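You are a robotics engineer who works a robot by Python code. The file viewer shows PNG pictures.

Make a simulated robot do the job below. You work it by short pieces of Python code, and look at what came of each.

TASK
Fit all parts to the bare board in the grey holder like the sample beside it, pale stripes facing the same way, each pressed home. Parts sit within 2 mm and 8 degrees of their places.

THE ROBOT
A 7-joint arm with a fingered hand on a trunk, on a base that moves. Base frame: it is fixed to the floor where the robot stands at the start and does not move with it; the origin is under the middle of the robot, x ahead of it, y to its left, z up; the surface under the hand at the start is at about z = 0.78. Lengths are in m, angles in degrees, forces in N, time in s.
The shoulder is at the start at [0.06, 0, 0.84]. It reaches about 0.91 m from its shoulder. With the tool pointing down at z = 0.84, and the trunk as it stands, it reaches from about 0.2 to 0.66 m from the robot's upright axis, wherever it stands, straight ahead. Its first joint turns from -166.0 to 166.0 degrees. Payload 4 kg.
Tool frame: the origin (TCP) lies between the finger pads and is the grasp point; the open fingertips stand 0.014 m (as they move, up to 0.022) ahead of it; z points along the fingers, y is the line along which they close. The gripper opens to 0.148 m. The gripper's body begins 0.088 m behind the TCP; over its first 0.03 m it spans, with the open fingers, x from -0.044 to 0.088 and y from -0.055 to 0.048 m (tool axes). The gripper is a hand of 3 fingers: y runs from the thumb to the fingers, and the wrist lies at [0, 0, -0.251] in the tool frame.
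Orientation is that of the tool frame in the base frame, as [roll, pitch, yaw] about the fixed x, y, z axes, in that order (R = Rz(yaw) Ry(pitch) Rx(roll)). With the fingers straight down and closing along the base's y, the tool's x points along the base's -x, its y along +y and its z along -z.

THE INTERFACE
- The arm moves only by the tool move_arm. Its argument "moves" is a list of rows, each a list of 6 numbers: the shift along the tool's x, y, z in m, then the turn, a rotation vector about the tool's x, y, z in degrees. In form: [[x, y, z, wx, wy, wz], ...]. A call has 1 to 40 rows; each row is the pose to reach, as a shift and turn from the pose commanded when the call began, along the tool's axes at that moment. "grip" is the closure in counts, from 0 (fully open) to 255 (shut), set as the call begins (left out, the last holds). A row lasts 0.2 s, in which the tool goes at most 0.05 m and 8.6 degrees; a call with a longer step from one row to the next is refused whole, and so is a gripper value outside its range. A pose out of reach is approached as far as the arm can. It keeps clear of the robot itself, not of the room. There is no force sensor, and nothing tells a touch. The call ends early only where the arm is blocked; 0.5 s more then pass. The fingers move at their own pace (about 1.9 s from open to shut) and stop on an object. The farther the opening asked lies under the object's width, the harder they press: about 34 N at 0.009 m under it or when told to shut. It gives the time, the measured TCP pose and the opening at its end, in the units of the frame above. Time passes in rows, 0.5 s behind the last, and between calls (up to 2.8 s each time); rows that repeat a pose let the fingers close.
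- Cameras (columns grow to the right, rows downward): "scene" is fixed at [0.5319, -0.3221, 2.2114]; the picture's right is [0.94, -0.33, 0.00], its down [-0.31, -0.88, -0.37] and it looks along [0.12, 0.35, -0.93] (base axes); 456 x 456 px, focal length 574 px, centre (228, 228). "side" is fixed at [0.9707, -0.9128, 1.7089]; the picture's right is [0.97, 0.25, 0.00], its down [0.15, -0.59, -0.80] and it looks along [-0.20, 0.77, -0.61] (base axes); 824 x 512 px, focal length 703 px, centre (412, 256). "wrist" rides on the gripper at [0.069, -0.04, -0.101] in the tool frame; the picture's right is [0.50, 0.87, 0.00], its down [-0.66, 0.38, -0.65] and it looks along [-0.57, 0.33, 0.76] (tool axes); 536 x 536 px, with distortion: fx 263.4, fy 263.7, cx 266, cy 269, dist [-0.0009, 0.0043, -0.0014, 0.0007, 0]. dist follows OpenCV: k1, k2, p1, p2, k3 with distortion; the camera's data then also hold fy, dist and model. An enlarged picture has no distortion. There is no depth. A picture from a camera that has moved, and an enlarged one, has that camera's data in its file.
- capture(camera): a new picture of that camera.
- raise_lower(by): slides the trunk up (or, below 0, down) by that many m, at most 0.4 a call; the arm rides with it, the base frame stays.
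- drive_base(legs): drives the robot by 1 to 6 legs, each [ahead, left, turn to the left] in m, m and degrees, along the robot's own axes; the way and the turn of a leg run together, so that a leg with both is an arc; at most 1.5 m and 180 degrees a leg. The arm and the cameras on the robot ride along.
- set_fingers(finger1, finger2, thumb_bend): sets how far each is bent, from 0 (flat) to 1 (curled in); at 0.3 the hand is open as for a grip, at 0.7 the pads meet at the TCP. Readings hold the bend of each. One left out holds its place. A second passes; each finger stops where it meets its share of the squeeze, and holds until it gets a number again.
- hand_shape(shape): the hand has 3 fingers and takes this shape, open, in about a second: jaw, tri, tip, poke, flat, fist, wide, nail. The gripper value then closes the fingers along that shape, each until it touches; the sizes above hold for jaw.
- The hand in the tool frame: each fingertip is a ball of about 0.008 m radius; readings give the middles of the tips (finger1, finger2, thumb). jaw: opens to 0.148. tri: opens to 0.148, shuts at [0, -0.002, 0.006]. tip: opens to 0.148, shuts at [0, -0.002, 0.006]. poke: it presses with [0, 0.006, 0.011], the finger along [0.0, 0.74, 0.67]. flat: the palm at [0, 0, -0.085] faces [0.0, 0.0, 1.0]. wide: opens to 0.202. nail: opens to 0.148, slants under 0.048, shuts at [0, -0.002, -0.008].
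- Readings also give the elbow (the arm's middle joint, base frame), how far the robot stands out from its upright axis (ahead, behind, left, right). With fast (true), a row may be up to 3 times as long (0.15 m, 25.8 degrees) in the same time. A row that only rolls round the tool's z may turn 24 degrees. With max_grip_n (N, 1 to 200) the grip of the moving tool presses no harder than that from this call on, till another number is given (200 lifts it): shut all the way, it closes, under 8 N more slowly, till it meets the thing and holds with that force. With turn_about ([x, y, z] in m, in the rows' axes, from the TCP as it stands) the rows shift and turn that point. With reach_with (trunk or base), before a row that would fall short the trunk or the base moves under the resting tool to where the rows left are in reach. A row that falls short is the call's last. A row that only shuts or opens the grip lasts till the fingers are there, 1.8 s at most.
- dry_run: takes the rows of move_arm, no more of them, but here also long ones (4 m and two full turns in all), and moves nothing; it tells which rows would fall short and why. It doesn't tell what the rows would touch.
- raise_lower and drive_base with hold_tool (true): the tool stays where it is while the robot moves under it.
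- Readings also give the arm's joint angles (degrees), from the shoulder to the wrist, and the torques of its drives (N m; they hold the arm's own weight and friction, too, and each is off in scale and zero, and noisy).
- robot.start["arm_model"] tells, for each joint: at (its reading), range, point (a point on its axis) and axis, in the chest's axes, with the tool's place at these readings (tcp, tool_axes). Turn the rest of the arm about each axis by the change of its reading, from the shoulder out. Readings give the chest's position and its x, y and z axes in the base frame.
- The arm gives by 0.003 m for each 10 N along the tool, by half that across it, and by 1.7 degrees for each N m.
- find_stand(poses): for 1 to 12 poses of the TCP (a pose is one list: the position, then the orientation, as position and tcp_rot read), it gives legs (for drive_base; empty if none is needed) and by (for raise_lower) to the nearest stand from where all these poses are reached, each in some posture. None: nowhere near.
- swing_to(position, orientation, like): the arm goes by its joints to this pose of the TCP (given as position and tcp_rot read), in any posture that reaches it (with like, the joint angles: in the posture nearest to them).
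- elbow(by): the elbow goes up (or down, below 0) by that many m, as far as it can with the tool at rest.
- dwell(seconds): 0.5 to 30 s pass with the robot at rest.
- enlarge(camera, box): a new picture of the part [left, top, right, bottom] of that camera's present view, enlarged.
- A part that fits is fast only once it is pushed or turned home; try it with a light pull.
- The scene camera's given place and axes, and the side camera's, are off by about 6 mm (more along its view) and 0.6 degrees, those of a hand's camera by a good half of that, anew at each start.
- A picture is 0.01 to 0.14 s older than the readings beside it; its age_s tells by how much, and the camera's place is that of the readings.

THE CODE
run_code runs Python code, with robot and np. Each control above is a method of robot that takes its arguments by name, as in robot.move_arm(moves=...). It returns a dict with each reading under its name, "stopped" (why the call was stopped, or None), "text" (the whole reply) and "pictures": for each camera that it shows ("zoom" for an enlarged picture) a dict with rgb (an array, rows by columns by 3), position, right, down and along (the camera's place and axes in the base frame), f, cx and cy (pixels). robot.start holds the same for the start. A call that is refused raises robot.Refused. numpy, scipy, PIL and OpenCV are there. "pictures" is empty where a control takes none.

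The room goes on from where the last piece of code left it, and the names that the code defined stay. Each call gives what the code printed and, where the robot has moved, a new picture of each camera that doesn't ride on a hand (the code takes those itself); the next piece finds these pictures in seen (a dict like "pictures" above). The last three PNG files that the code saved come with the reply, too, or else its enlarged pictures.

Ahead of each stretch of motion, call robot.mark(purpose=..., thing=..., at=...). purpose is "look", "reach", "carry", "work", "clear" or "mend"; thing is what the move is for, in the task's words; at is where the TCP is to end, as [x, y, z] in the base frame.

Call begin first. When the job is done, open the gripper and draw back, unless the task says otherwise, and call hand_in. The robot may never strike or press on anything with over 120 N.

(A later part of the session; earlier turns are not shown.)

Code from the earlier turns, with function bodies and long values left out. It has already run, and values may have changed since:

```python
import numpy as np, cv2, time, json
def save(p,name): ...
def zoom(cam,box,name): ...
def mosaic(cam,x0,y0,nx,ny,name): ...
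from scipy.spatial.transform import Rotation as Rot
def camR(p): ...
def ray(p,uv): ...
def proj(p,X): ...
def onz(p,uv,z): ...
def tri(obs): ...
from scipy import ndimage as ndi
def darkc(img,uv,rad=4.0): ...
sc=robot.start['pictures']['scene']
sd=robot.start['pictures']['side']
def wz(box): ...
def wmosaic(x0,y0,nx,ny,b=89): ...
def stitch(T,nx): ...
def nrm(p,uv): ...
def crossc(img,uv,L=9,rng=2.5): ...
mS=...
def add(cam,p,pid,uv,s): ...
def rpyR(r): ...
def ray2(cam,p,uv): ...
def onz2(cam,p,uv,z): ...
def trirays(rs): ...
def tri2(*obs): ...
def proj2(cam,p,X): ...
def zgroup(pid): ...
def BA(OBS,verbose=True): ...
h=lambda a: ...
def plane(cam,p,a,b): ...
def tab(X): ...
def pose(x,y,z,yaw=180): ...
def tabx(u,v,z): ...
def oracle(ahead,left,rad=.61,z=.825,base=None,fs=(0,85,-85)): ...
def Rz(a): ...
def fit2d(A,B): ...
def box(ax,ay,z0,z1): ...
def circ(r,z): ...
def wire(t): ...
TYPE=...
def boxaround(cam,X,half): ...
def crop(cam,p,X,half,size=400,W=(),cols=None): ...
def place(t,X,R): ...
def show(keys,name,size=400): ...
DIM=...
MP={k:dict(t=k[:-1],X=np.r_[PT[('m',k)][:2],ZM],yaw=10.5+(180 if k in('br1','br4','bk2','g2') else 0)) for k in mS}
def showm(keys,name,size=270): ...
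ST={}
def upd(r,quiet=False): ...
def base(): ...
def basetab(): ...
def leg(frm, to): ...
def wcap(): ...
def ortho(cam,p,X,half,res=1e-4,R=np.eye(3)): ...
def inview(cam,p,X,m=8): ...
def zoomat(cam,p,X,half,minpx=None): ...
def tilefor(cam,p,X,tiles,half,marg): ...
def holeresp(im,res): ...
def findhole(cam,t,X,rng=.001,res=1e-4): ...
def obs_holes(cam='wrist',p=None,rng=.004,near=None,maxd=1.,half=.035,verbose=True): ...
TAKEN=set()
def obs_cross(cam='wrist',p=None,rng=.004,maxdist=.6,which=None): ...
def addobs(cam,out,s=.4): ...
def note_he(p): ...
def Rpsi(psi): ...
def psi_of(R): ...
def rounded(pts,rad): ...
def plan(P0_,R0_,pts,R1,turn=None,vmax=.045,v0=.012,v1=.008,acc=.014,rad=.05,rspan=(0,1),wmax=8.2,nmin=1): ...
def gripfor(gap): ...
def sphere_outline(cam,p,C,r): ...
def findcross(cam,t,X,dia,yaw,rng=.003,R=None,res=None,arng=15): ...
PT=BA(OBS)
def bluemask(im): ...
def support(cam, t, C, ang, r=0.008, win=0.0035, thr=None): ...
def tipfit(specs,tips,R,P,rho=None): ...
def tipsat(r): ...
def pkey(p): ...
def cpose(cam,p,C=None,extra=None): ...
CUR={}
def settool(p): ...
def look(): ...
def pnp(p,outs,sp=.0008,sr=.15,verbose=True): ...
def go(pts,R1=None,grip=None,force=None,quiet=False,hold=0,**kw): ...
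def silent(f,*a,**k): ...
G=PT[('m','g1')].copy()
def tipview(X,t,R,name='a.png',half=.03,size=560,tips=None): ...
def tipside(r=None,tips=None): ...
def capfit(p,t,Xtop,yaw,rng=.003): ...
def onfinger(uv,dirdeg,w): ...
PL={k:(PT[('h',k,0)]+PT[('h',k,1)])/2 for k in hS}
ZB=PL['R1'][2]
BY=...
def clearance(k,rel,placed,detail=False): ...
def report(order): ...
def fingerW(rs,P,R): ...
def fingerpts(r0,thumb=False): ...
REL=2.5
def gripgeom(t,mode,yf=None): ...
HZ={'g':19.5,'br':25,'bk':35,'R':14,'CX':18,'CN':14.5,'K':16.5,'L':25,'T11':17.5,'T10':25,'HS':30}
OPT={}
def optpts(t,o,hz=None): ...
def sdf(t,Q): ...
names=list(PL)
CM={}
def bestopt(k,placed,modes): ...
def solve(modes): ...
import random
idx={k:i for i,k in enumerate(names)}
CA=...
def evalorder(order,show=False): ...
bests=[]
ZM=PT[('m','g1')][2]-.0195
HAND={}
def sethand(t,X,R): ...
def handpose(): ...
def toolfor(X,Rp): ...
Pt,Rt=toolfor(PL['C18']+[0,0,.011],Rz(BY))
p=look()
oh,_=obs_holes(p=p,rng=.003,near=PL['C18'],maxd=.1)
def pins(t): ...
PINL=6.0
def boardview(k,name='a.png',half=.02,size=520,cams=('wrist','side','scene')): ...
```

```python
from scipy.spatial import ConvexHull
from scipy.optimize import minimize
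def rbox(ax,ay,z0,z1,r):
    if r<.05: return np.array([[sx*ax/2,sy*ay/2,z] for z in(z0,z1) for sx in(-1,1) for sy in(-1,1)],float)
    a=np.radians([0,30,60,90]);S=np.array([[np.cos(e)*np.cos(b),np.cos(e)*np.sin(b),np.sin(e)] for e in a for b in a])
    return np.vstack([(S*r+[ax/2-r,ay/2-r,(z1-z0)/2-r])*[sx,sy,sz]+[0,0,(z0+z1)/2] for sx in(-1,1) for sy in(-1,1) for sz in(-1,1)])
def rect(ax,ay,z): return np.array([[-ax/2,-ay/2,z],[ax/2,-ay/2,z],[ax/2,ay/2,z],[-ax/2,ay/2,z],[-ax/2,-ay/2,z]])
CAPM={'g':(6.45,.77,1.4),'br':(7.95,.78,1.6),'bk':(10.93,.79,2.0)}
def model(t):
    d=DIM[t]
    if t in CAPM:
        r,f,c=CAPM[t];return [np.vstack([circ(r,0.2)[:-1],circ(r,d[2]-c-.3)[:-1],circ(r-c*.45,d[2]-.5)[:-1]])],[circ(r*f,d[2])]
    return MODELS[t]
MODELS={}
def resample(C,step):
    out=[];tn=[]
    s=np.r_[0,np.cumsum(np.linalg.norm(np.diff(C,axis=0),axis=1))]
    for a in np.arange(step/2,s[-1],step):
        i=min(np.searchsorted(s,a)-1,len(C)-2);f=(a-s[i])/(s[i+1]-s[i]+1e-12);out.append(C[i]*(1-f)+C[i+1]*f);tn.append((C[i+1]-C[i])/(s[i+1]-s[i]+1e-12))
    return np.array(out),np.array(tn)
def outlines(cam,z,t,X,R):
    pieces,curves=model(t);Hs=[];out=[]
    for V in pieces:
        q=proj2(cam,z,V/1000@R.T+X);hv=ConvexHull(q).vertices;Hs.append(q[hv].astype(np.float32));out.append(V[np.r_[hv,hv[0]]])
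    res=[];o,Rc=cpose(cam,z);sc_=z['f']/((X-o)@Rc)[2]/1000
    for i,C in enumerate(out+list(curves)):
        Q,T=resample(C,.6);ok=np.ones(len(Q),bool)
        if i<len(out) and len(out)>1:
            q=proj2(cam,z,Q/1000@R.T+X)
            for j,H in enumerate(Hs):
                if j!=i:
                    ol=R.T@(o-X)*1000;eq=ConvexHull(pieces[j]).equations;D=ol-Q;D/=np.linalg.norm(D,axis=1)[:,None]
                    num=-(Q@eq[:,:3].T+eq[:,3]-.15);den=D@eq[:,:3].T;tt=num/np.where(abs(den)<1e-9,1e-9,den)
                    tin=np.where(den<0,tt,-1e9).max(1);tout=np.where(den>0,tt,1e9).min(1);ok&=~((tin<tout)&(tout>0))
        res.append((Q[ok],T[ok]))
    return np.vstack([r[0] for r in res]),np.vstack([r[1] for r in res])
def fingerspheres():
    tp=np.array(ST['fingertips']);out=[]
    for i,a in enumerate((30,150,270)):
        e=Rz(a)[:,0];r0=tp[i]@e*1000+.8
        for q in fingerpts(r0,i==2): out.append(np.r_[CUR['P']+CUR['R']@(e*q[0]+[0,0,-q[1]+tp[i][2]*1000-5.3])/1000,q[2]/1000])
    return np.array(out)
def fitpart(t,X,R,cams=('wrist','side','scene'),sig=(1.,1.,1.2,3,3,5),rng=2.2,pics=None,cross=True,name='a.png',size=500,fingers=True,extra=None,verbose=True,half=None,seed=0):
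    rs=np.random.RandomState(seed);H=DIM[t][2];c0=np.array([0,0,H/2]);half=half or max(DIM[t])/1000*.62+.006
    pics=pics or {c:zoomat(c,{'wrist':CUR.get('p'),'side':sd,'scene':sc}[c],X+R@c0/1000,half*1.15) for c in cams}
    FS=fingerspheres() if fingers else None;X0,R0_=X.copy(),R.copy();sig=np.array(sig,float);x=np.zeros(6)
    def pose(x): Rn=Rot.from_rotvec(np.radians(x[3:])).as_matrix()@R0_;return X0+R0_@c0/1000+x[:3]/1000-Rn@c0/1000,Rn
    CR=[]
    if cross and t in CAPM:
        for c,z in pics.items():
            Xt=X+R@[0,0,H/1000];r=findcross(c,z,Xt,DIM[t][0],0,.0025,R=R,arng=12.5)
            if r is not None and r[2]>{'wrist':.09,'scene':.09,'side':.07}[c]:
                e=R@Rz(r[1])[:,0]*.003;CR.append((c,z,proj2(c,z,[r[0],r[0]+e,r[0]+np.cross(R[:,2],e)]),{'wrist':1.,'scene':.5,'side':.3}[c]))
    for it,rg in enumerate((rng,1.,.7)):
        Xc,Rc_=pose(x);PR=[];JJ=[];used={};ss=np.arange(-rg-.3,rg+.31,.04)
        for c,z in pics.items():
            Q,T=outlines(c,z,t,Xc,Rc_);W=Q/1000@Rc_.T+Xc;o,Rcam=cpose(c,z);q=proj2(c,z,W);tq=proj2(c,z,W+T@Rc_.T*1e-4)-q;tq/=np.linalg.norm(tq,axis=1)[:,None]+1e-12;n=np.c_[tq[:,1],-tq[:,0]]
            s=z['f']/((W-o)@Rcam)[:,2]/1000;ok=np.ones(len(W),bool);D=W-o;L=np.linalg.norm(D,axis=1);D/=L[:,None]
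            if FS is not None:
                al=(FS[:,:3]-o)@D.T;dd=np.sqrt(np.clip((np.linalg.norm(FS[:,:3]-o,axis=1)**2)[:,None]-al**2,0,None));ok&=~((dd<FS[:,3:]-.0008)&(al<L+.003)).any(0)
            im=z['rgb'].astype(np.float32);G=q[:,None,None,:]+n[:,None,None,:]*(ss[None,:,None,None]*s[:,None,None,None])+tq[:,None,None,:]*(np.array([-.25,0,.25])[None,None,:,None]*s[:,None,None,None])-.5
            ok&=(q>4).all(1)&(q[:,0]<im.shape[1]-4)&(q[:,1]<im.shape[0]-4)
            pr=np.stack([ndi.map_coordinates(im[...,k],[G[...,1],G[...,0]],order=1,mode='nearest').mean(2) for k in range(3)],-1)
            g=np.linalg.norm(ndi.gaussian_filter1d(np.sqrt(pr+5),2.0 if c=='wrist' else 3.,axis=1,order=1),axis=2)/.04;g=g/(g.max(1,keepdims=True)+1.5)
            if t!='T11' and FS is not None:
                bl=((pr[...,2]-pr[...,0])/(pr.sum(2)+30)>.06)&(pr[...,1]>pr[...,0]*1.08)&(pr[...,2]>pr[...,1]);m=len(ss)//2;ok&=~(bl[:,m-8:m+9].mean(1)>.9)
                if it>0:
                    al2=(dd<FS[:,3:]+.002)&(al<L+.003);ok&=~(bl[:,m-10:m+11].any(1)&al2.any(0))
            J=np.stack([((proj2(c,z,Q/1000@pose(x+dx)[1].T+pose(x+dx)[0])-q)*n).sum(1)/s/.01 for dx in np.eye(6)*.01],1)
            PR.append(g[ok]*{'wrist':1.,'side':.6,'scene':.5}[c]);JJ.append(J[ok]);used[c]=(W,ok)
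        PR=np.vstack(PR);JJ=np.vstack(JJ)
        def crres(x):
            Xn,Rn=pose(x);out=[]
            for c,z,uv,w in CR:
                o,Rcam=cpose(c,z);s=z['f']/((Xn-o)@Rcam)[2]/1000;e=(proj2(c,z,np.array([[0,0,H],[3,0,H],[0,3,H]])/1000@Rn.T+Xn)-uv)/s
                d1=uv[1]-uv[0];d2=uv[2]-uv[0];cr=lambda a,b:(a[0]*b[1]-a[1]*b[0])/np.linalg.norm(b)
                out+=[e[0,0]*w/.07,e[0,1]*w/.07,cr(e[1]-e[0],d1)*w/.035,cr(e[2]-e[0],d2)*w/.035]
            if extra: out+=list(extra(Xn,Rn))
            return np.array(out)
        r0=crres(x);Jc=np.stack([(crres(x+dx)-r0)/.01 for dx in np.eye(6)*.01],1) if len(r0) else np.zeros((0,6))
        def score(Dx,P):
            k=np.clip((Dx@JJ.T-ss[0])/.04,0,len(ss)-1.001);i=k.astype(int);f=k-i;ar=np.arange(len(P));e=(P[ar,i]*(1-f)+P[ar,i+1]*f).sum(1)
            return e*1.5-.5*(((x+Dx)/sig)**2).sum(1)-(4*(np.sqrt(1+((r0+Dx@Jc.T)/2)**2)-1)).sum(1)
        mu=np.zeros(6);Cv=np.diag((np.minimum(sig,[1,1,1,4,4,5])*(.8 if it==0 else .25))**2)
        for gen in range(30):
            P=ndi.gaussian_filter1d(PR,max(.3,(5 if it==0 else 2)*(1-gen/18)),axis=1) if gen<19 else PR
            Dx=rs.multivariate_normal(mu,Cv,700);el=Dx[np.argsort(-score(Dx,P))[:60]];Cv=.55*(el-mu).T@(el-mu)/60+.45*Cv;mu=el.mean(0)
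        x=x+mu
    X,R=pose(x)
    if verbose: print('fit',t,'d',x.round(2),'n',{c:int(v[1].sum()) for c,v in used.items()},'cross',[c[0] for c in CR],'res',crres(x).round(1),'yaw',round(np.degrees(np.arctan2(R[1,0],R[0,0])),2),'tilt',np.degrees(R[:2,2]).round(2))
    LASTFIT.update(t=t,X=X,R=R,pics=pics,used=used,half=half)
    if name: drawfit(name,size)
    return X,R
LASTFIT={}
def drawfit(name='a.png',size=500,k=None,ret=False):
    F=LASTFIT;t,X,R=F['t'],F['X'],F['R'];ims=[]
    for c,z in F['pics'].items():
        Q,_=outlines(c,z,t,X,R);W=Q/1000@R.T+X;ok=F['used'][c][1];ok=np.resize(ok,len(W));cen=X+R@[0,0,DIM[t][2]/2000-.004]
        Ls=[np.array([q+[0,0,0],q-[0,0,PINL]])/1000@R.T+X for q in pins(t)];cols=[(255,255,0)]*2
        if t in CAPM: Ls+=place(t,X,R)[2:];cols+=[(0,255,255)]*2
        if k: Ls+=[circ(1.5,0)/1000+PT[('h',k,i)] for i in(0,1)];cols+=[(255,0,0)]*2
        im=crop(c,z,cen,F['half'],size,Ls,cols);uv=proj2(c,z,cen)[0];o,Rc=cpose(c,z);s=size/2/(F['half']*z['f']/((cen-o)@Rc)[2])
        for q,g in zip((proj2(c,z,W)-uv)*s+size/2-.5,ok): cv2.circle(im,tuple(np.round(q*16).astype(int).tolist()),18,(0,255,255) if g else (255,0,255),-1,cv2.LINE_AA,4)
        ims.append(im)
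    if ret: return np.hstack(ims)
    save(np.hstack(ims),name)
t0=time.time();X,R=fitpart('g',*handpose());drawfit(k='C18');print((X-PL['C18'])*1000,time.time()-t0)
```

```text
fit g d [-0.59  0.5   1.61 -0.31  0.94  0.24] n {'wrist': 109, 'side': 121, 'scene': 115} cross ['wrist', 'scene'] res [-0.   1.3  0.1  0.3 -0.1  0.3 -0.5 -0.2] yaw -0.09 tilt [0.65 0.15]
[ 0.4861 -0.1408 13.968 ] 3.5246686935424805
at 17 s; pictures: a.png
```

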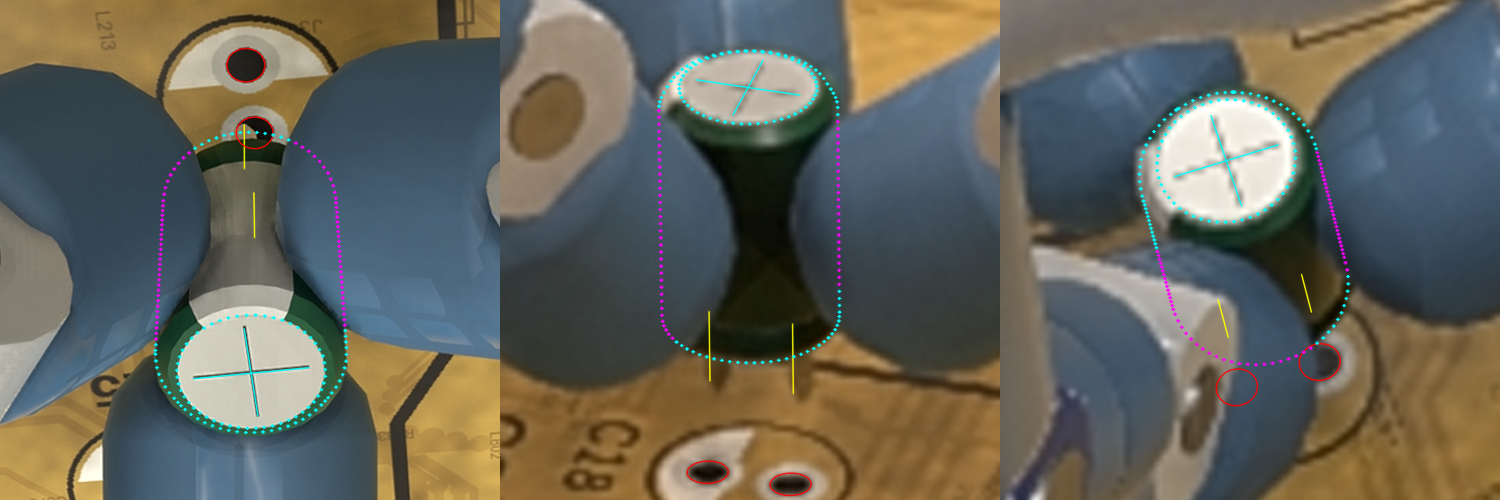

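```python
import inspect
PINL=6.6
def pinpiece(q): return np.vstack([circ(1.0,0)[:-1:3],circ(1.0,-PINL+2.0)[:-1:3],circ(.25,-PINL)[:-1:3]])+q
_model0=model
def model(t):
    pcs,cv=_model0(t);return list(pcs)+[pinpiece(q) for q in pins(t)],cv
def fitpart(t,X,R,cams=('wrist','side','scene'),sig=(1.,1.,1.2,3,3,5),rng=2.2,pics=None,cross=True,name='a.png',size=500,fingers=True,extra=None,verbose=True,half=None,seed=0,k=None,usepins=True):
    rs=np.random.RandomState(seed);H=DIM[t][2];c0=np.array([0,0,H/2]);half=half or max(DIM[t])/1000*.62+.006
    pics=pics or {c:zoomat(c,{'wrist':CUR.get('p'),'side':sd,'scene':sc}[c],X+R@c0/1000,half*1.3) for c in cams}
    FS=fingerspheres() if fingers else None;X0,R0_=X.copy(),R.copy();sig=np.array(sig,float);x=np.zeros(6)
    def pose(x): Rn=Rot.from_rotvec(np.radians(x[3:])).as_matrix()@R0_;return X0+R0_@c0/1000+x[:3]/1000-Rn@c0/1000,Rn
    CR=[]
    if cross and t in CAPM:
        for c,z in pics.items():
            Xt=X+R@[0,0,H/1000];r=findcross(c,z,Xt,DIM[t][0],0,.003,R=R,arng=12.5)
            if r is not None and r[2]>{'wrist':.09,'scene':.09,'side':.07}[c]:
                e=R@Rz(r[1])[:,0]*.003;CR.append((c,z,proj2(c,z,[r[0],r[0]+e,r[0]+np.cross(R[:,2],e)]),{'wrist':1.,'scene':.5,'side':.3}[c]))
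    for it,rg in enumerate((rng,1.3,.7)):
        Xc,Rc_=pose(x);PR=[];JJ=[];used={};ss=np.arange(-rg-.3,rg+.31,.04);m=len(ss)//2
        for c,z in pics.items():
            Q,T=outlines(c,z,t,Xc,Rc_);W=Q/1000@Rc_.T+Xc;o,Rcam=cpose(c,z);q=proj2(c,z,W);tq=proj2(c,z,W+T@Rc_.T*1e-4)-q;fs=np.linalg.norm(tq,axis=1);tq/=fs[:,None]+1e-12;n=np.c_[tq[:,1],-tq[:,0]]
            s=z['f']/((W-o)@Rcam)[:,2]/1000;ok=np.ones(len(W),bool);D=W-o;L=np.linalg.norm(D,axis=1);D/=L[:,None]
            if not usepins: ok&=Q[:,2]>-.05
            ok&=(W[:,2]>ZB-.0003)|(W[:,1]<.3)
            if FS is not None:
                al=(FS[:,:3]-o)@D.T;dd=np.sqrt(np.clip((np.linalg.norm(FS[:,:3]-o,axis=1)**2)[:,None]-al**2,0,None));ok&=~((dd<FS[:,3:]+.0002)&(al<L+.002)).any(0)
            im=z['rgb'].astype(np.float32);G=q[:,None,None,:]+n[:,None,None,:]*(ss[None,:,None,None]*s[:,None,None,None])+tq[:,None,None,:]*(np.array([-.25,0,.25])[None,None,:,None]*s[:,None,None,None])-.5
            ok&=(q>4).all(1)&(q[:,0]<im.shape[1]-4)&(q[:,1]<im.shape[0]-4)
            pr=np.stack([ndi.map_coordinates(im[...,j],[G[...,1],G[...,0]],order=1,mode='nearest').mean(2) for j in range(3)],-1)
            g=np.linalg.norm(ndi.gaussian_filter1d(np.sqrt(pr+5),2.5 if c=='wrist' else 3.,axis=1,order=1),axis=2)/.04;g=g/(g.max(1,keepdims=True)+1.5)
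            if t!='T11' and FS is not None:
                bl=((pr[...,2]-pr[...,0])/(pr.sum(2)+30)>.05)&(pr[...,1]>pr[...,0]*1.05)&(pr[...,2]>pr[...,1]);near=((dd<FS[:,3:]+.003)&(al<L+.002)).any(0);ok&=~(bl[:,m-12:m+13].any(1)&near)
            J=np.stack([((proj2(c,z,Q/1000@pose(x+dx)[1].T+pose(x+dx)[0])-q)*n).sum(1)/s/.01 for dx in np.eye(6)*.01],1)
            w={'wrist':1.,'side':.6,'scene':.5}[c]*np.where(Q[:,2]<3,2.,1.)*np.clip(fs/s*10,.3,1)
            PR.append((g*w[:,None])[ok]);JJ.append(J[ok]);used[c]=(Q,ok)
        PR=np.vstack(PR);JJ=np.vstack(JJ)
        def crres(x):
            Xn,Rn=pose(x);out=[]
            for c,z,uv,w in CR:
                o,Rcam=cpose(c,z);s=z['f']/((Xn-o)@Rcam)[2]/1000;e=(proj2(c,z,np.array([[0,0,H],[3,0,H],[0,3,H]])/1000@Rn.T+Xn)-uv)/s
                d1=uv[1]-uv[0];d2=uv[2]-uv[0];cr=lambda a,b:(a[0]*b[1]-a[1]*b[0])/np.linalg.norm(b)
                out+=[e[0,0]*w/.07,e[0,1]*w/.07,cr(e[1]-e[0],d1)*w/.035,cr(e[2]-e[0],d2)*w/.035]
            if extra: out+=list(extra(Xn,Rn))
            return np.array(out)
        r0=crres(x);Jc=np.stack([(crres(x+dx)-r0)/.01 for dx in np.eye(6)*.01],1) if len(r0) else np.zeros((0,6))
        ar=np.arange(len(PR))
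        def score(Dx,P):
            kk=np.clip((Dx@JJ.T-ss[0])/.04,0,len(ss)-1.001);i=kk.astype(int);f=kk-i;e=(P[ar,i]*(1-f)+P[ar,i+1]*f).sum(1)
            return e*1.5-.5*(((x+Dx)/sig)**2).sum(1)-(4*(np.sqrt(1+((r0+Dx@Jc.T)/2)**2)-1)).sum(1)
        # whitened search
        A=np.diag(1/sig**2)+Jc.T@Jc*.3+JJ.T@JJ*.02;C0=np.linalg.inv(A);cands=[]
        Ps=[ndi.gaussian_filter1d(PR,sg,axis=1) for sg in((7,4,2) if it==0 else (4,2,1))]+[PR]
        for rep in range(4 if it<2 else 1):
            mu=-C0@(Jc.T@r0*.3);Cv=C0*(4,2,.7)[it]
            if rep: mu=rs.multivariate_normal(mu,Cv*.6)
            for gen in range(24):
                Dx=rs.multivariate_normal(mu,Cv,350);el=Dx[np.argsort(-score(Dx,Ps[min(3,gen//5+(rep%2))]))[:40]];Cv=.5*(el-mu).T@(el-mu)/40+.5*Cv;mu=el.mean(0)
            cands.append((score(mu[None],Ps[2])[0],mu))
        x=x+max(cands,key=lambda e:e[0])[1]
    X,R=pose(x)
    if verbose: print('fit',t,'d',x.round(2),'n',{c:int(v[1].sum()) for c,v in used.items()},'cross',[c[0] for c in CR],'res',np.abs(crres(x)).max().round(1) if len(r0) else '','yaw',round(np.degrees(np.arctan2(R[1,0],R[0,0])),2),'tilt',np.degrees(R[:2,2]).round(2))
    LASTFIT.update(t=t,X=X,R=R,pics=pics,used=used,half=half)
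    if name: drawfit(name,size,k)
    return X,R
def drawfit(name='a.png',size=500,k=None,ret=False):
    F=LASTFIT;t,X,R=F['t'],F['X'],F['R'];ims=[]
    for c,z in F['pics'].items():
        Q,ok=F['used'][c];W=Q/1000@R.T+X;cen=X+R@[0,0,DIM[t][2]/2000-.004];Ls=[];cols=[]
        if t in CAPM: Ls+=place(t,X,R)[2:];cols+=[(0,255,255)]*2
        if k: Ls+=[circ(1.5,0)/1000+PT[('h',k,i)] for i in(0,1)];cols+=[(255,0,0)]*2
        im=crop(c,z,cen,F['half'],size,Ls,cols);uv=proj2(c,z,cen)[0];o,Rc=cpose(c,z);s=size/2/(F['half']*z['f']/((cen-o)@Rc)[2])
        for q,g in zip((proj2(c,z,W)-uv)*s+size/2-.5,ok): cv2.circle(im,tuple(np.round(q*16).astype(int).tolist()),14,(0,255,255) if g else (255,0,255),-1,cv2.LINE_AA,4)
        ims.append(im)
    if ret: return np.hstack(ims)
    save(np.hstack(ims),name)
t0=time.time();X,R=fitpart('g',*handpose(),k='C18');print((X-PL['C18'])*1000,time.time()-t0)
```

```text
fit g d [-0.33  0.57  1.68  0.05 -0.81  0.37] n {'wrist': 113, 'side': 139, 'scene': 113} cross ['wrist', 'side', 'scene'] res 1.2 yaw 0.03 tilt [-1.1  -0.22]
[ 1.0453 -0.0064 14.0368] 3.4570114612579346
at 17 s; pictures: a.png
```

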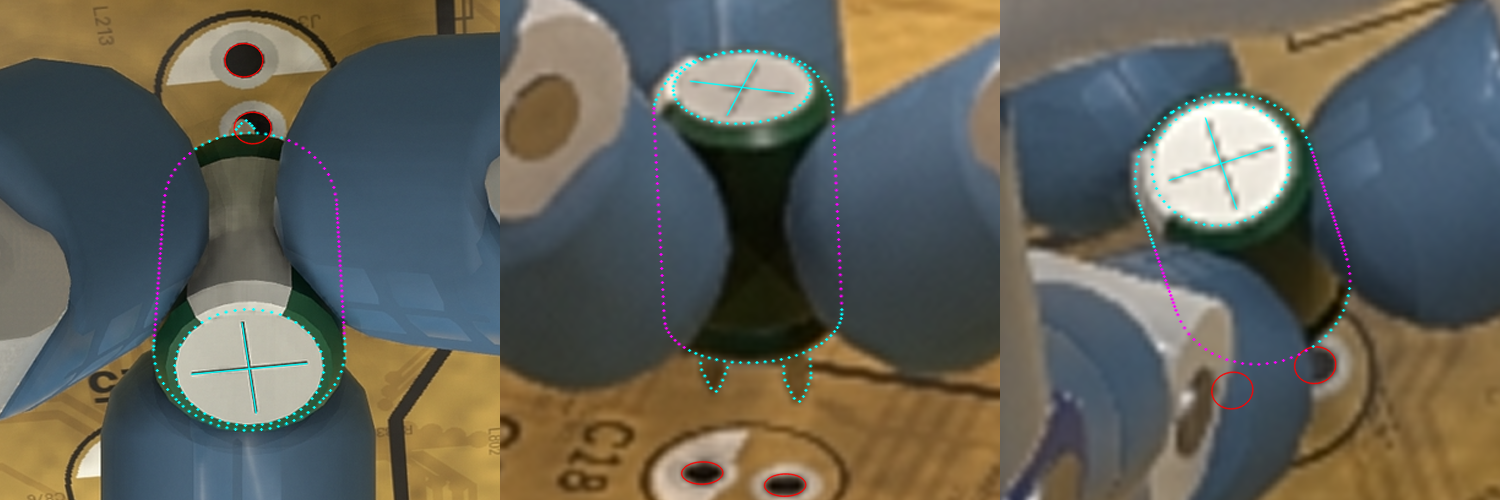

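```python
sethand('g',X,R)
def measure(k,name='a.png',**kw):
    p=look();oh,_=silent(obs_holes,p=p,rng=.003,near=PL[k],maxd=.11);pnp(p,[oh])
    X,R=fitpart(HAND['t'],*handpose(),k=k,name=name,**kw);old=HAND['X'].copy();sethand(HAND['t'],X,R)
    tip=X-R[:,2]*PINL/1000
    print(k,'underside',((X-PL[k])*1000).round(2),'pin tips',((tip-PL[k])*1000).round(2),'in hand',(HAND['X']*1000).round(2),'slip',((HAND['X']-old)*1000).round(2));return X,R
Pt,Rt=toolfor(PL['C18']+[0,0,.008],Rz(BY))
go([Pt],Rt,nmin=3)
X,R=measure('C18',sig=(.5,.5,.5,1.5,1.5,2));print((CUR['P']-Pt)*1000)
```

```text
t 17.6 P [0.5621, 0.4272, 0.8362] rot [-179.1, -0.7, 142.2] gap 0.0119 q [-45.3, 59.3, -15.0, 67.4, 16.5, 56.1, -5.8] tq [-0.55, -17.56, -1.5, -3.48, -0.03, -0.06, -0.03]  
pnp n 10 d [ 1.17 -1.04  0.02  0.1  -0.02  0.05] rms 0.5 tool [0.5635 0.426  0.8372] psi -37.71 lean [-1.02 -0.16]
fit g d [ 0.27 -0.02 -0.03  0.12  0.52 -1.65] n {'wrist': 117, 'side': 140, 'scene': 114} cross ['wrist', 'side', 'scene'] res 1.1 yaw -2.63 tilt [ 0.58 -0.18]
C18 underside [-0.43 -0.61  8.46] pin tips [-0.5  -0.59  1.86] in hand [ 0.16  1.04 16.7 ] slip [-0.15  0.11  0.03]
[-0.5982 -0.6246  0.489 ]
at 18 s; pictures: scene, side, a.png
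```

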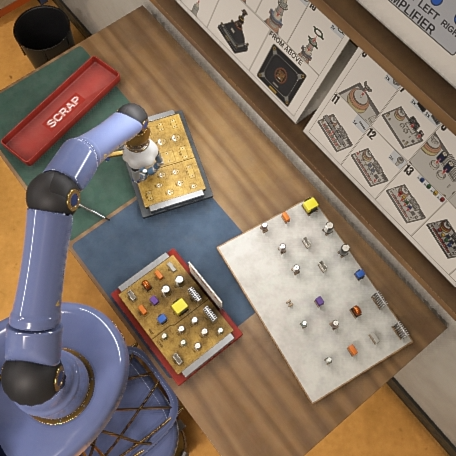

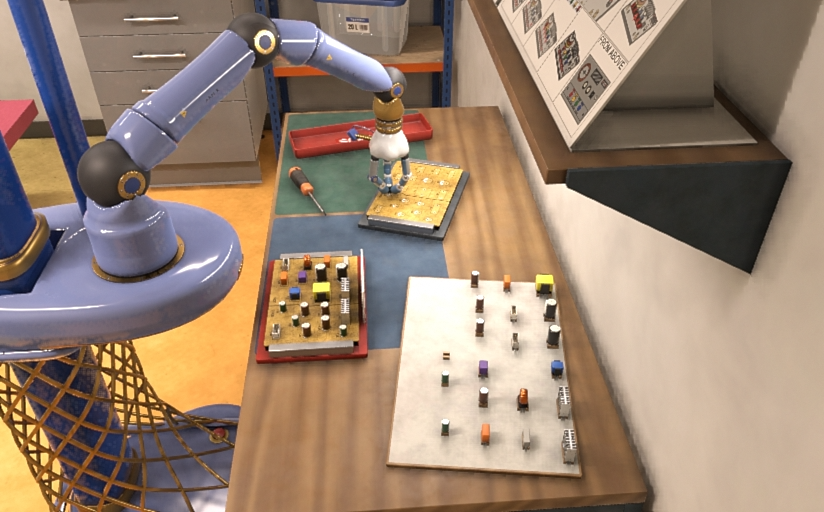

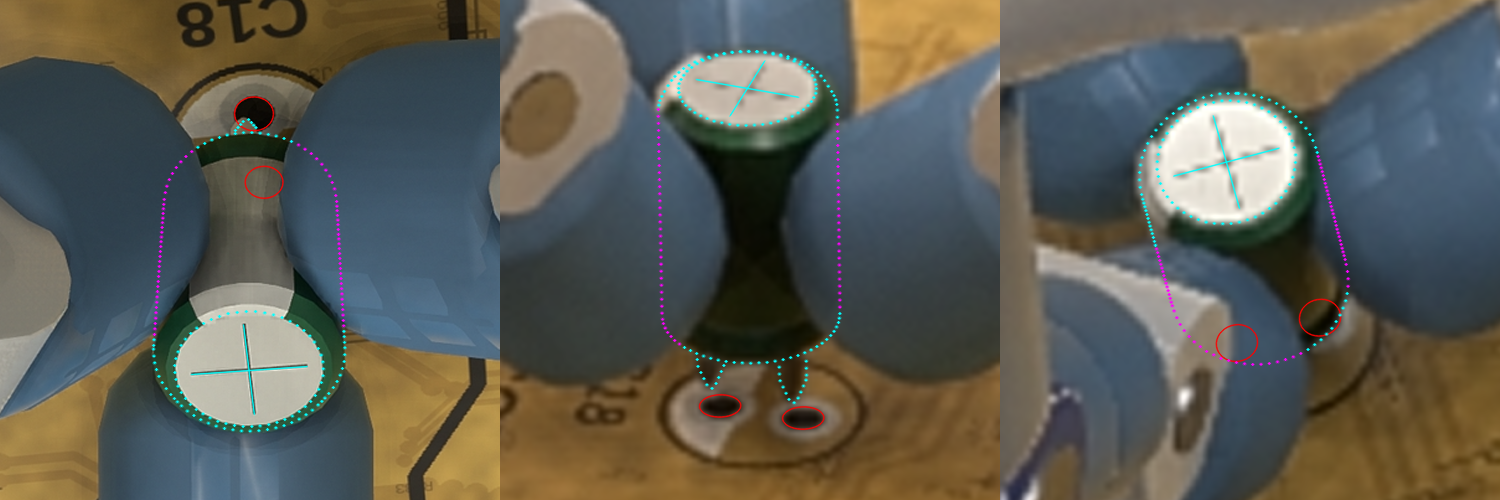

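```python
Pt,Rt=toolfor(PL['C18']+[0,0,.0075],Rz(BY))
def rowsto(targets):
    return [[float(a) for a in np.r_[CUR['R'].T@(P-CUR['P']),Rot.from_matrix(CUR['R'].T@R).as_rotvec(degrees=True)]] for P,R in targets]
def run(targets,quiet=False,**a):
    r=upd(robot.move_arm(moves=rowsto(targets),**a),quiet);CUR['P'],CUR['R']=np.array(targets[-1][0]),targets[-1][1];CUR['goal']=CUR['P'].copy();return r
dn=lambda P,mm:P-np.array([0,0,mm/1000])
run([(Pt,Rt),(dn(Pt,1),Rt),(dn(Pt,2.5),Rt),(dn(Pt,4),Rt)])
X,R=measure('C18',sig=(.5,.5,.5,1.5,1.5,2));print((CUR['P']-CUR['goal'])*1000)
```

```text
t 18.6 P [0.5611, 0.4277, 0.8311] rot [-179.5, -0.3, 143.8] gap 0.0118 q [-45.5, 59.8, -14.8, 67.2, 15.9, 55.5, -6.7] tq [-0.41, -15.16, -1.15, -2.76, 0.05, -0.11, -0.01]  
pnp n 10 d [ 2.05 -0.63  0.56  0.03 -0.08  0.01] rms 0.45 tool [0.5639 0.4271 0.8333] psi -36.16 lean [-0.46 -0.24]
fit g d [ 0.01 -0.    0.72 -0.8   0.2   0.39] n {'wrist': 112, 'side': 130, 'scene': 116} cross ['wrist', 'side', 'scene'] res 0.9 yaw -0.69 tilt [0.22 0.69]
C18 underside [0.06 0.3  5.26] pin tips [ 0.04  0.22 -1.34] in hand [ 0.1   0.9  15.98] slip [-0.06 -0.13 -0.72]
[0.094  0.412  1.0406]
at 19 s; pictures: scene, side, a.png
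```

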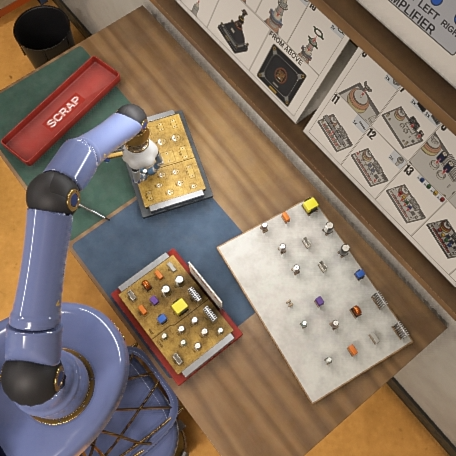

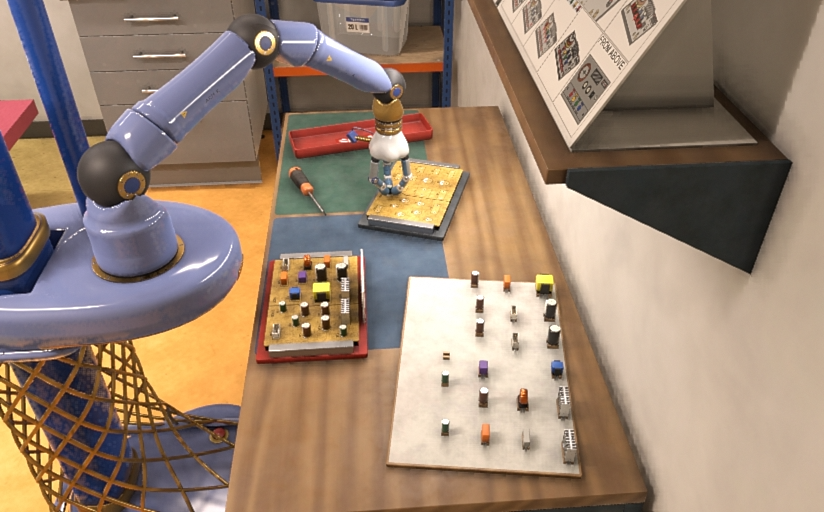

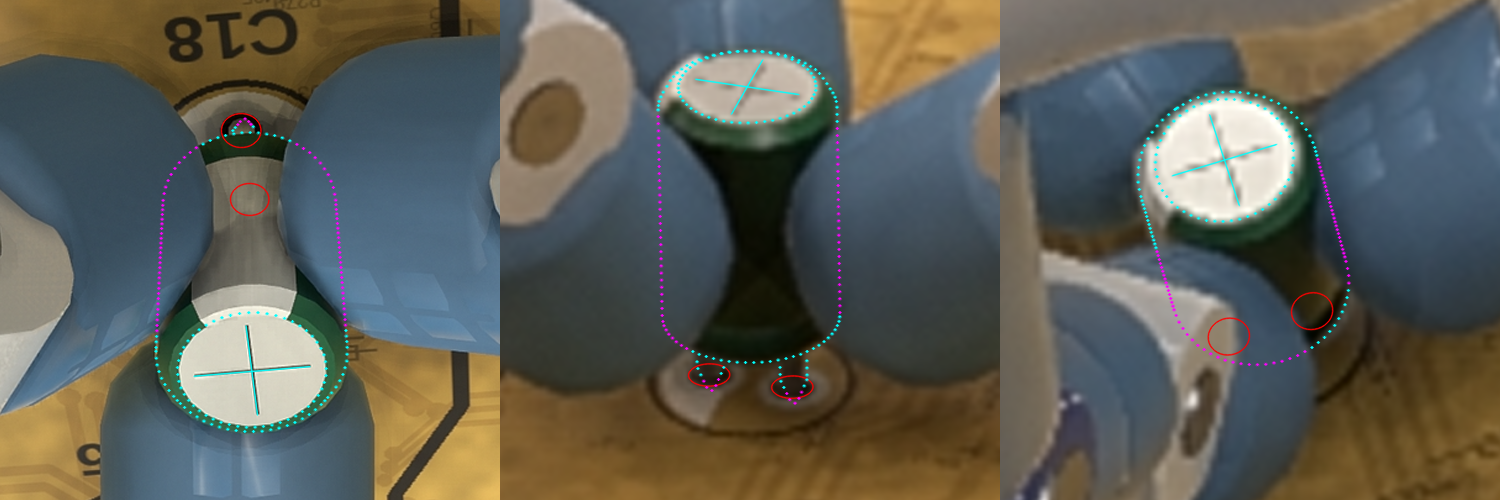

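```python
TQ0=np.array([-0.55,-17.45,-1.47,-3.49])
def fz():
    S=np.array(ST['chest position'])+np.array(ST['chest axes'][0])*.06;lev=np.linalg.norm((ST['P']-S)[:2]);return round(float((ST['joint torques'][1]-TQ0[1])/lev),1)
robot.mark(purpose='work',thing='green capacitor C18',at=[float(a) for a in dn(CUR['P'],5.3)])
P=CUR['P'].copy();Rt=CUR['R'].copy()
run([(dn(P,1.5),Rt),(dn(P,3),Rt),(dn(P,4),Rt)])
X,R=measure('C18',sig=(.5,.5,2,1.5,1.5,2),rng=3);print((CUR['P']-CUR['goal'])*1000,'F',fz(),ST['fingertips'])
```

```text
t 19.6 P [0.5608, 0.4275, 0.8296] rot [-179.5, -0.3, 143.8] gap 0.0122 q [-45.5, 59.8, -14.8, 67.6, 15.9, 55.1, -6.8] tq [-0.47, -13.41, -0.75, -2.07, 0.05, 0.17, -0.02]  
pnp n 10 d [ 2.19 -1.38  0.58  0.07 -0.08  0.04] rms 0.47 tool [0.5637 0.4268 0.8312] psi -36.17 lean [-0.43 -0.21]
fit g d [-0.21  0.01  0.25  0.54  1.87 -0.4 ] n {'wrist': 111, 'side': 118, 'scene': 119} cross ['wrist', 'side', 'scene'] res 1.0 yaw -1.09 tilt [2.07 0.1 ]
C18 underside [-0.62  0.07  3.47] pin tips [-0.86  0.05 -3.13] in hand [ 0.59  0.67 15.74] slip [ 0.49 -0.23 -0.25]
[-0.1667 -0.3518  1.9544] F 6.9 [[0.0103, 0.0059, 0.0049], [-0.0114, 0.0058, 0.0047], [0.0008, -0.0113, 0.0052]]
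at 20 s; pictures: scene, side, a.png
```

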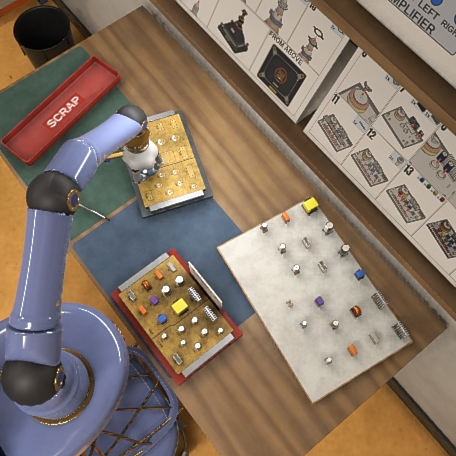

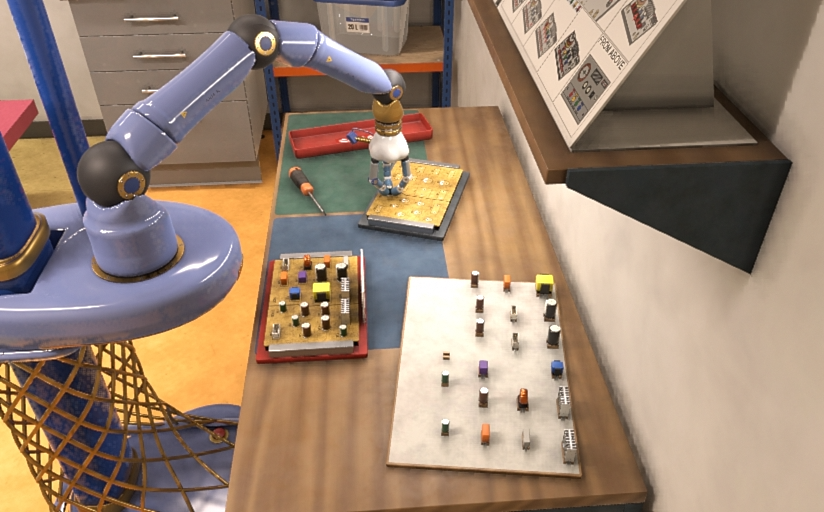

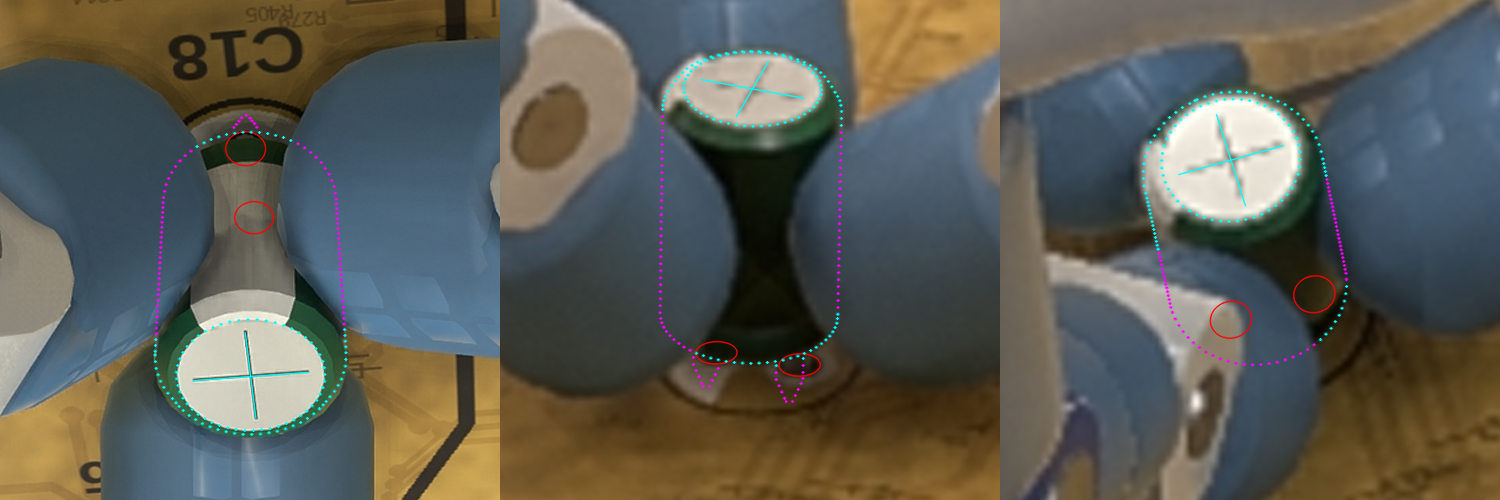

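```python
P=CUR['P'].copy();Rt=CUR['R'].copy()
run([(dn(P,2),Rt),(dn(P,4),Rt),(dn(P,5.5),Rt),(dn(P,6),Rt)])
X,R=measure('C18',sig=(.5,.5,2,1.5,1.5,2),rng=3);print((CUR['P']-CUR['goal'])*1000,'F',fz(),ST['fingertips'])
```

```text
t 20.5 P [0.5632, 0.4268, 0.8241] rot [-179.6, -0.4, 143.8] gap 0.0127 q [-45.3, 60.5, -14.6, 67.0, 16.0, 55.0, -6.8] tq [-0.01, -11.27, -0.99, -1.95, -0.16, -0.65, -0.01]  
pnp n 10 d [ 0.37 -0.48  0.7  -0.05 -0.08  0.06] rms 0.3 tool [0.5641 0.427  0.8275] psi -36.15 lean [-0.44 -0.18]
fit g d [-0.74 -0.2   0.67  0.06  1.35  0.25] n {'wrist': 107, 'side': 114, 'scene': 117} cross ['wrist', 'side', 'scene'] res 0.7 yaw -0.82 tilt [3.42 0.02]
C18 underside [-1.19  0.09  0.43] pin tips [-1.59  0.09 -6.16] in hand [ 1.26 -0.06 15.07] slip [ 0.67 -0.73 -0.67]
[0.3982 0.2133 2.2858] F 10.5 [[0.0107, 0.0065, 0.0032], [-0.0091, 0.0061, 0.0035], [0.0008, -0.0113, 0.0052]]
at 20 s; pictures: scene, side, a.png
```

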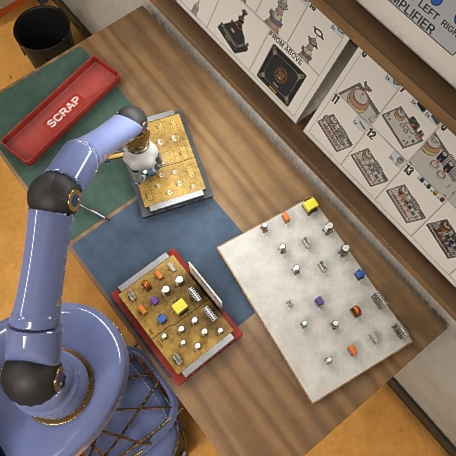

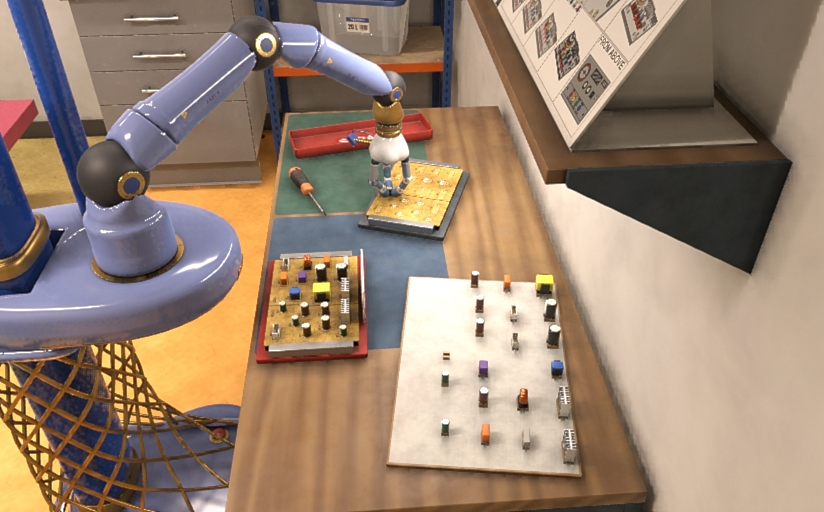

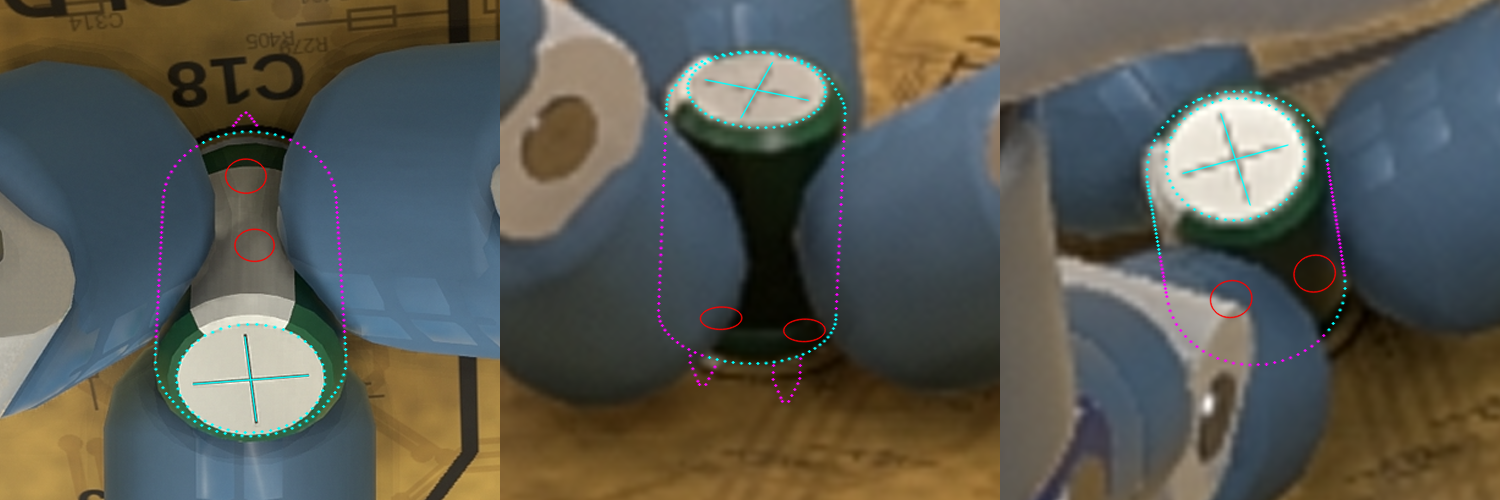

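```python
def capseat(k,cams=('wrist','side','scene')):
    t=TYPE[k];Xt=PL[k]+[0,0,DIM[t][2]/1000];rs=[];used=[]
    for c in cams:
        z=zoomat(c,{'wrist':CUR.get('p'),'side':sd,'scene':sc}[c],Xt,.02);r=findcross(c,z,Xt,DIM[t][0],BY,.003)
        if r is not None and r[2]>.07: rs.append(ray2(c,z,proj2(c,z,r[0])[0]));used.append((c,round(r[1]-BY,1)))
    if len(rs)<2: print('no cross',used);return
    X,e=trirays(rs);print(k,'top off mm',((X-Xt)*1000).round(2),'miss',e.round(2),used);return (X-Xt)*1000
capseat('C18');print({k:round((PT[('s',k)][2]-ZB)*1000,2) for k in('C18','C13','C6')})
P=CUR['P'].copy();Rt=CUR['R'].copy()
run([(dn(P,1.5),Rt),(dn(P,2.5),Rt)])
def relook(k):
    p=look();oh,_=silent(obs_holes,p=p,rng=.003,near=PL[k],maxd=.11);pnp(p,[oh]);return p
relook('C18');capseat('C18');print((CUR['P']-CUR['goal'])*1000,'F',fz(),ST['fingertips'])
```

```text
C18 top off mm [-0.    0.12  0.31] miss [0.02 0.02 0.03] [('wrist', np.float64(0.0)), ('side', np.float64(-0.5)), ('scene', np.float64(-0.8))]
{'C18': np.float64(19.54), 'C13': np.float64(24.55), 'C6': np.float64(34.56)}
t 21.0 P [0.5636, 0.4272, 0.8253] rot [-179.6, -0.4, 143.8] gap 0.0132 q [-45.3, 60.6, -14.6, 66.9, 16.0, 54.8, -6.7] tq [-0.26, -9.33, -0.48, -1.29, 0.01, -0.72, -0.04]  
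pnp n 10 d [ 0.3  -1.16 -0.34  0.05 -0.1   0.06] rms 0.33 tool [0.5641 0.4272 0.8264] psi -36.16 lean [-0.41 -0.14]
C18 top off mm [-0.07  0.18  0.29] miss [0.01 0.02 0.02] [('wrist', np.float64(0.0)), ('side', np.float64(-0.2)), ('scene', np.float64(0.0))]
[-0.0212  0.2682  1.3944] F 13.8 [[0.0107, 0.0065, 0.0032], [-0.0091, 0.0061, 0.0035], [0.0008, -0.0113, 0.0052]]
at 21 s; pictures: scene, side, 651_zoom.png, 652_zoom.png, 653_zoom.png
```

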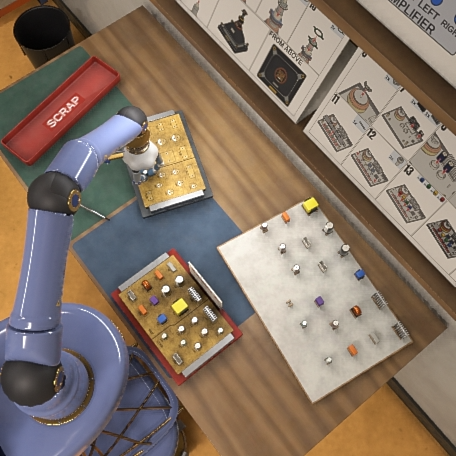

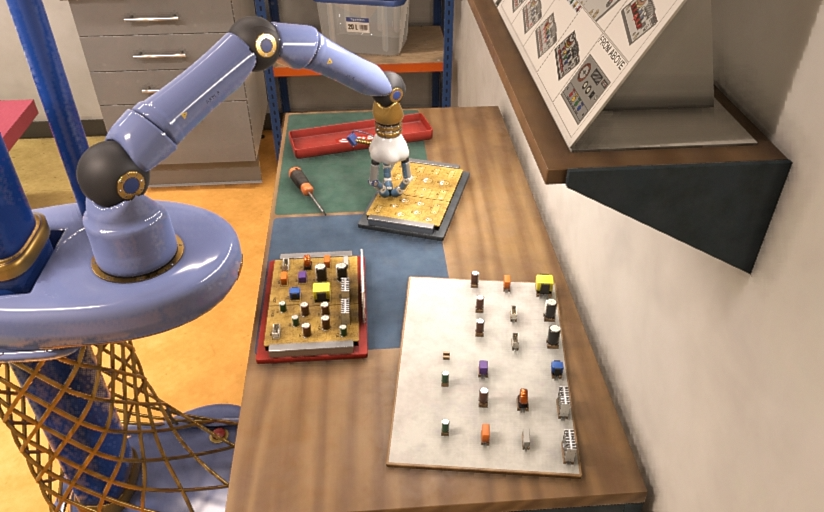

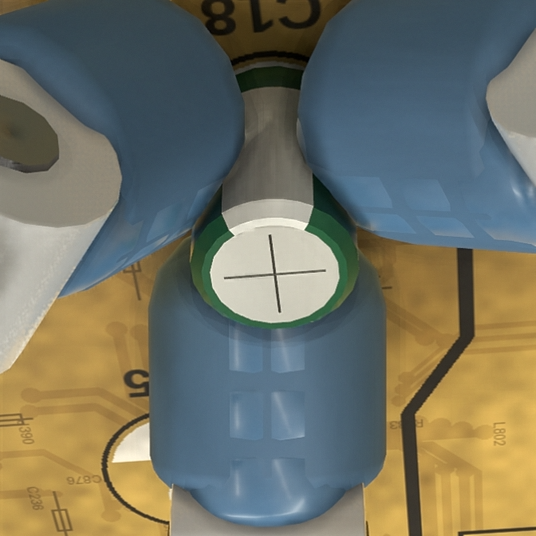

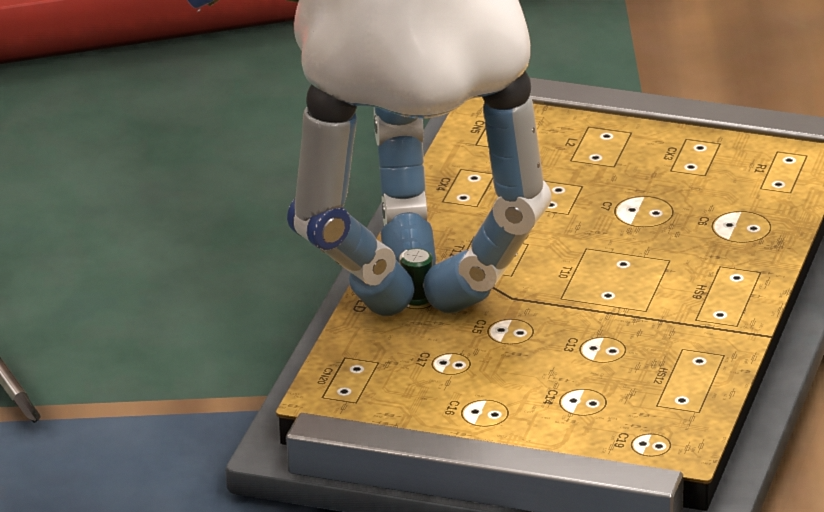

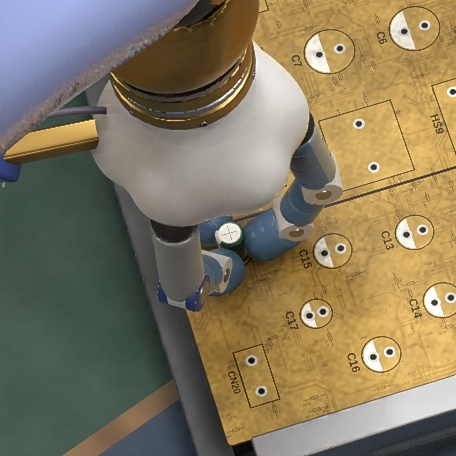

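```python
P=CUR['P'].copy();Rt=CUR['R'].copy()
run([(dn(P,-2.5),Rt),(dn(P,-5),Rt),(dn(P,-7),Rt),(dn(P,-9),Rt),(dn(P,-11),Rt)],max_grip_n=1.5)
relook('C18');capseat('C18');print((CUR['P']-P)*1000,'F',fz(),ST['fingertips'])
def seatview(k,name='a.png',half=.022,size=420,ret=False):
    t=TYPE[k];ims=[]
    for c in('wrist','side','scene'):
        cen=PL[k]+[0,0,DIM[t][2]/2000];pp={'wrist':CUR.get('p'),'side':sd,'scene':sc}[c];z=zoomat(c,pp,cen,half*1.2);ims.append(crop(c,z,cen,half,size,place(t,PL[k],Rz(BY))))
    if ret: return np.hstack(ims)
    save(np.hstack(ims),name)
seatview('C18')
```

```text
t 22.5 P [0.5619, 0.4278, 0.8281] rot [-179.4, -0.3, 143.8] gap 0.0102 q [-45.3, 60.1, -14.6, 67.1, 15.8, 55.4, -6.7] tq [-0.36, -18.36, -2.51, -4.51, -0.1, -0.24, 0.01]  
pnp n 10 d [ 1.24 -1.56  0.05  0.02 -0.03  0.04] rms 0.44 tool [0.5644 0.4269 0.8297] psi -36.17 lean [-0.54 -0.33]
C18 top off mm [-0.01  0.2   0.38] miss [0.03 0.02 0.05] [('wrist', np.float64(0.0)), ('side', np.float64(0.0)), ('scene', np.float64(0.0))]
[ 0.249  -0.2981  3.304 ] F -1.5 [[0.0112, 0.0065, 0.006], [-0.0118, 0.0077, 0.0064], [0.0002, -0.0123, 0.0064]]
at 22 s; pictures: scene, side, a.png
```

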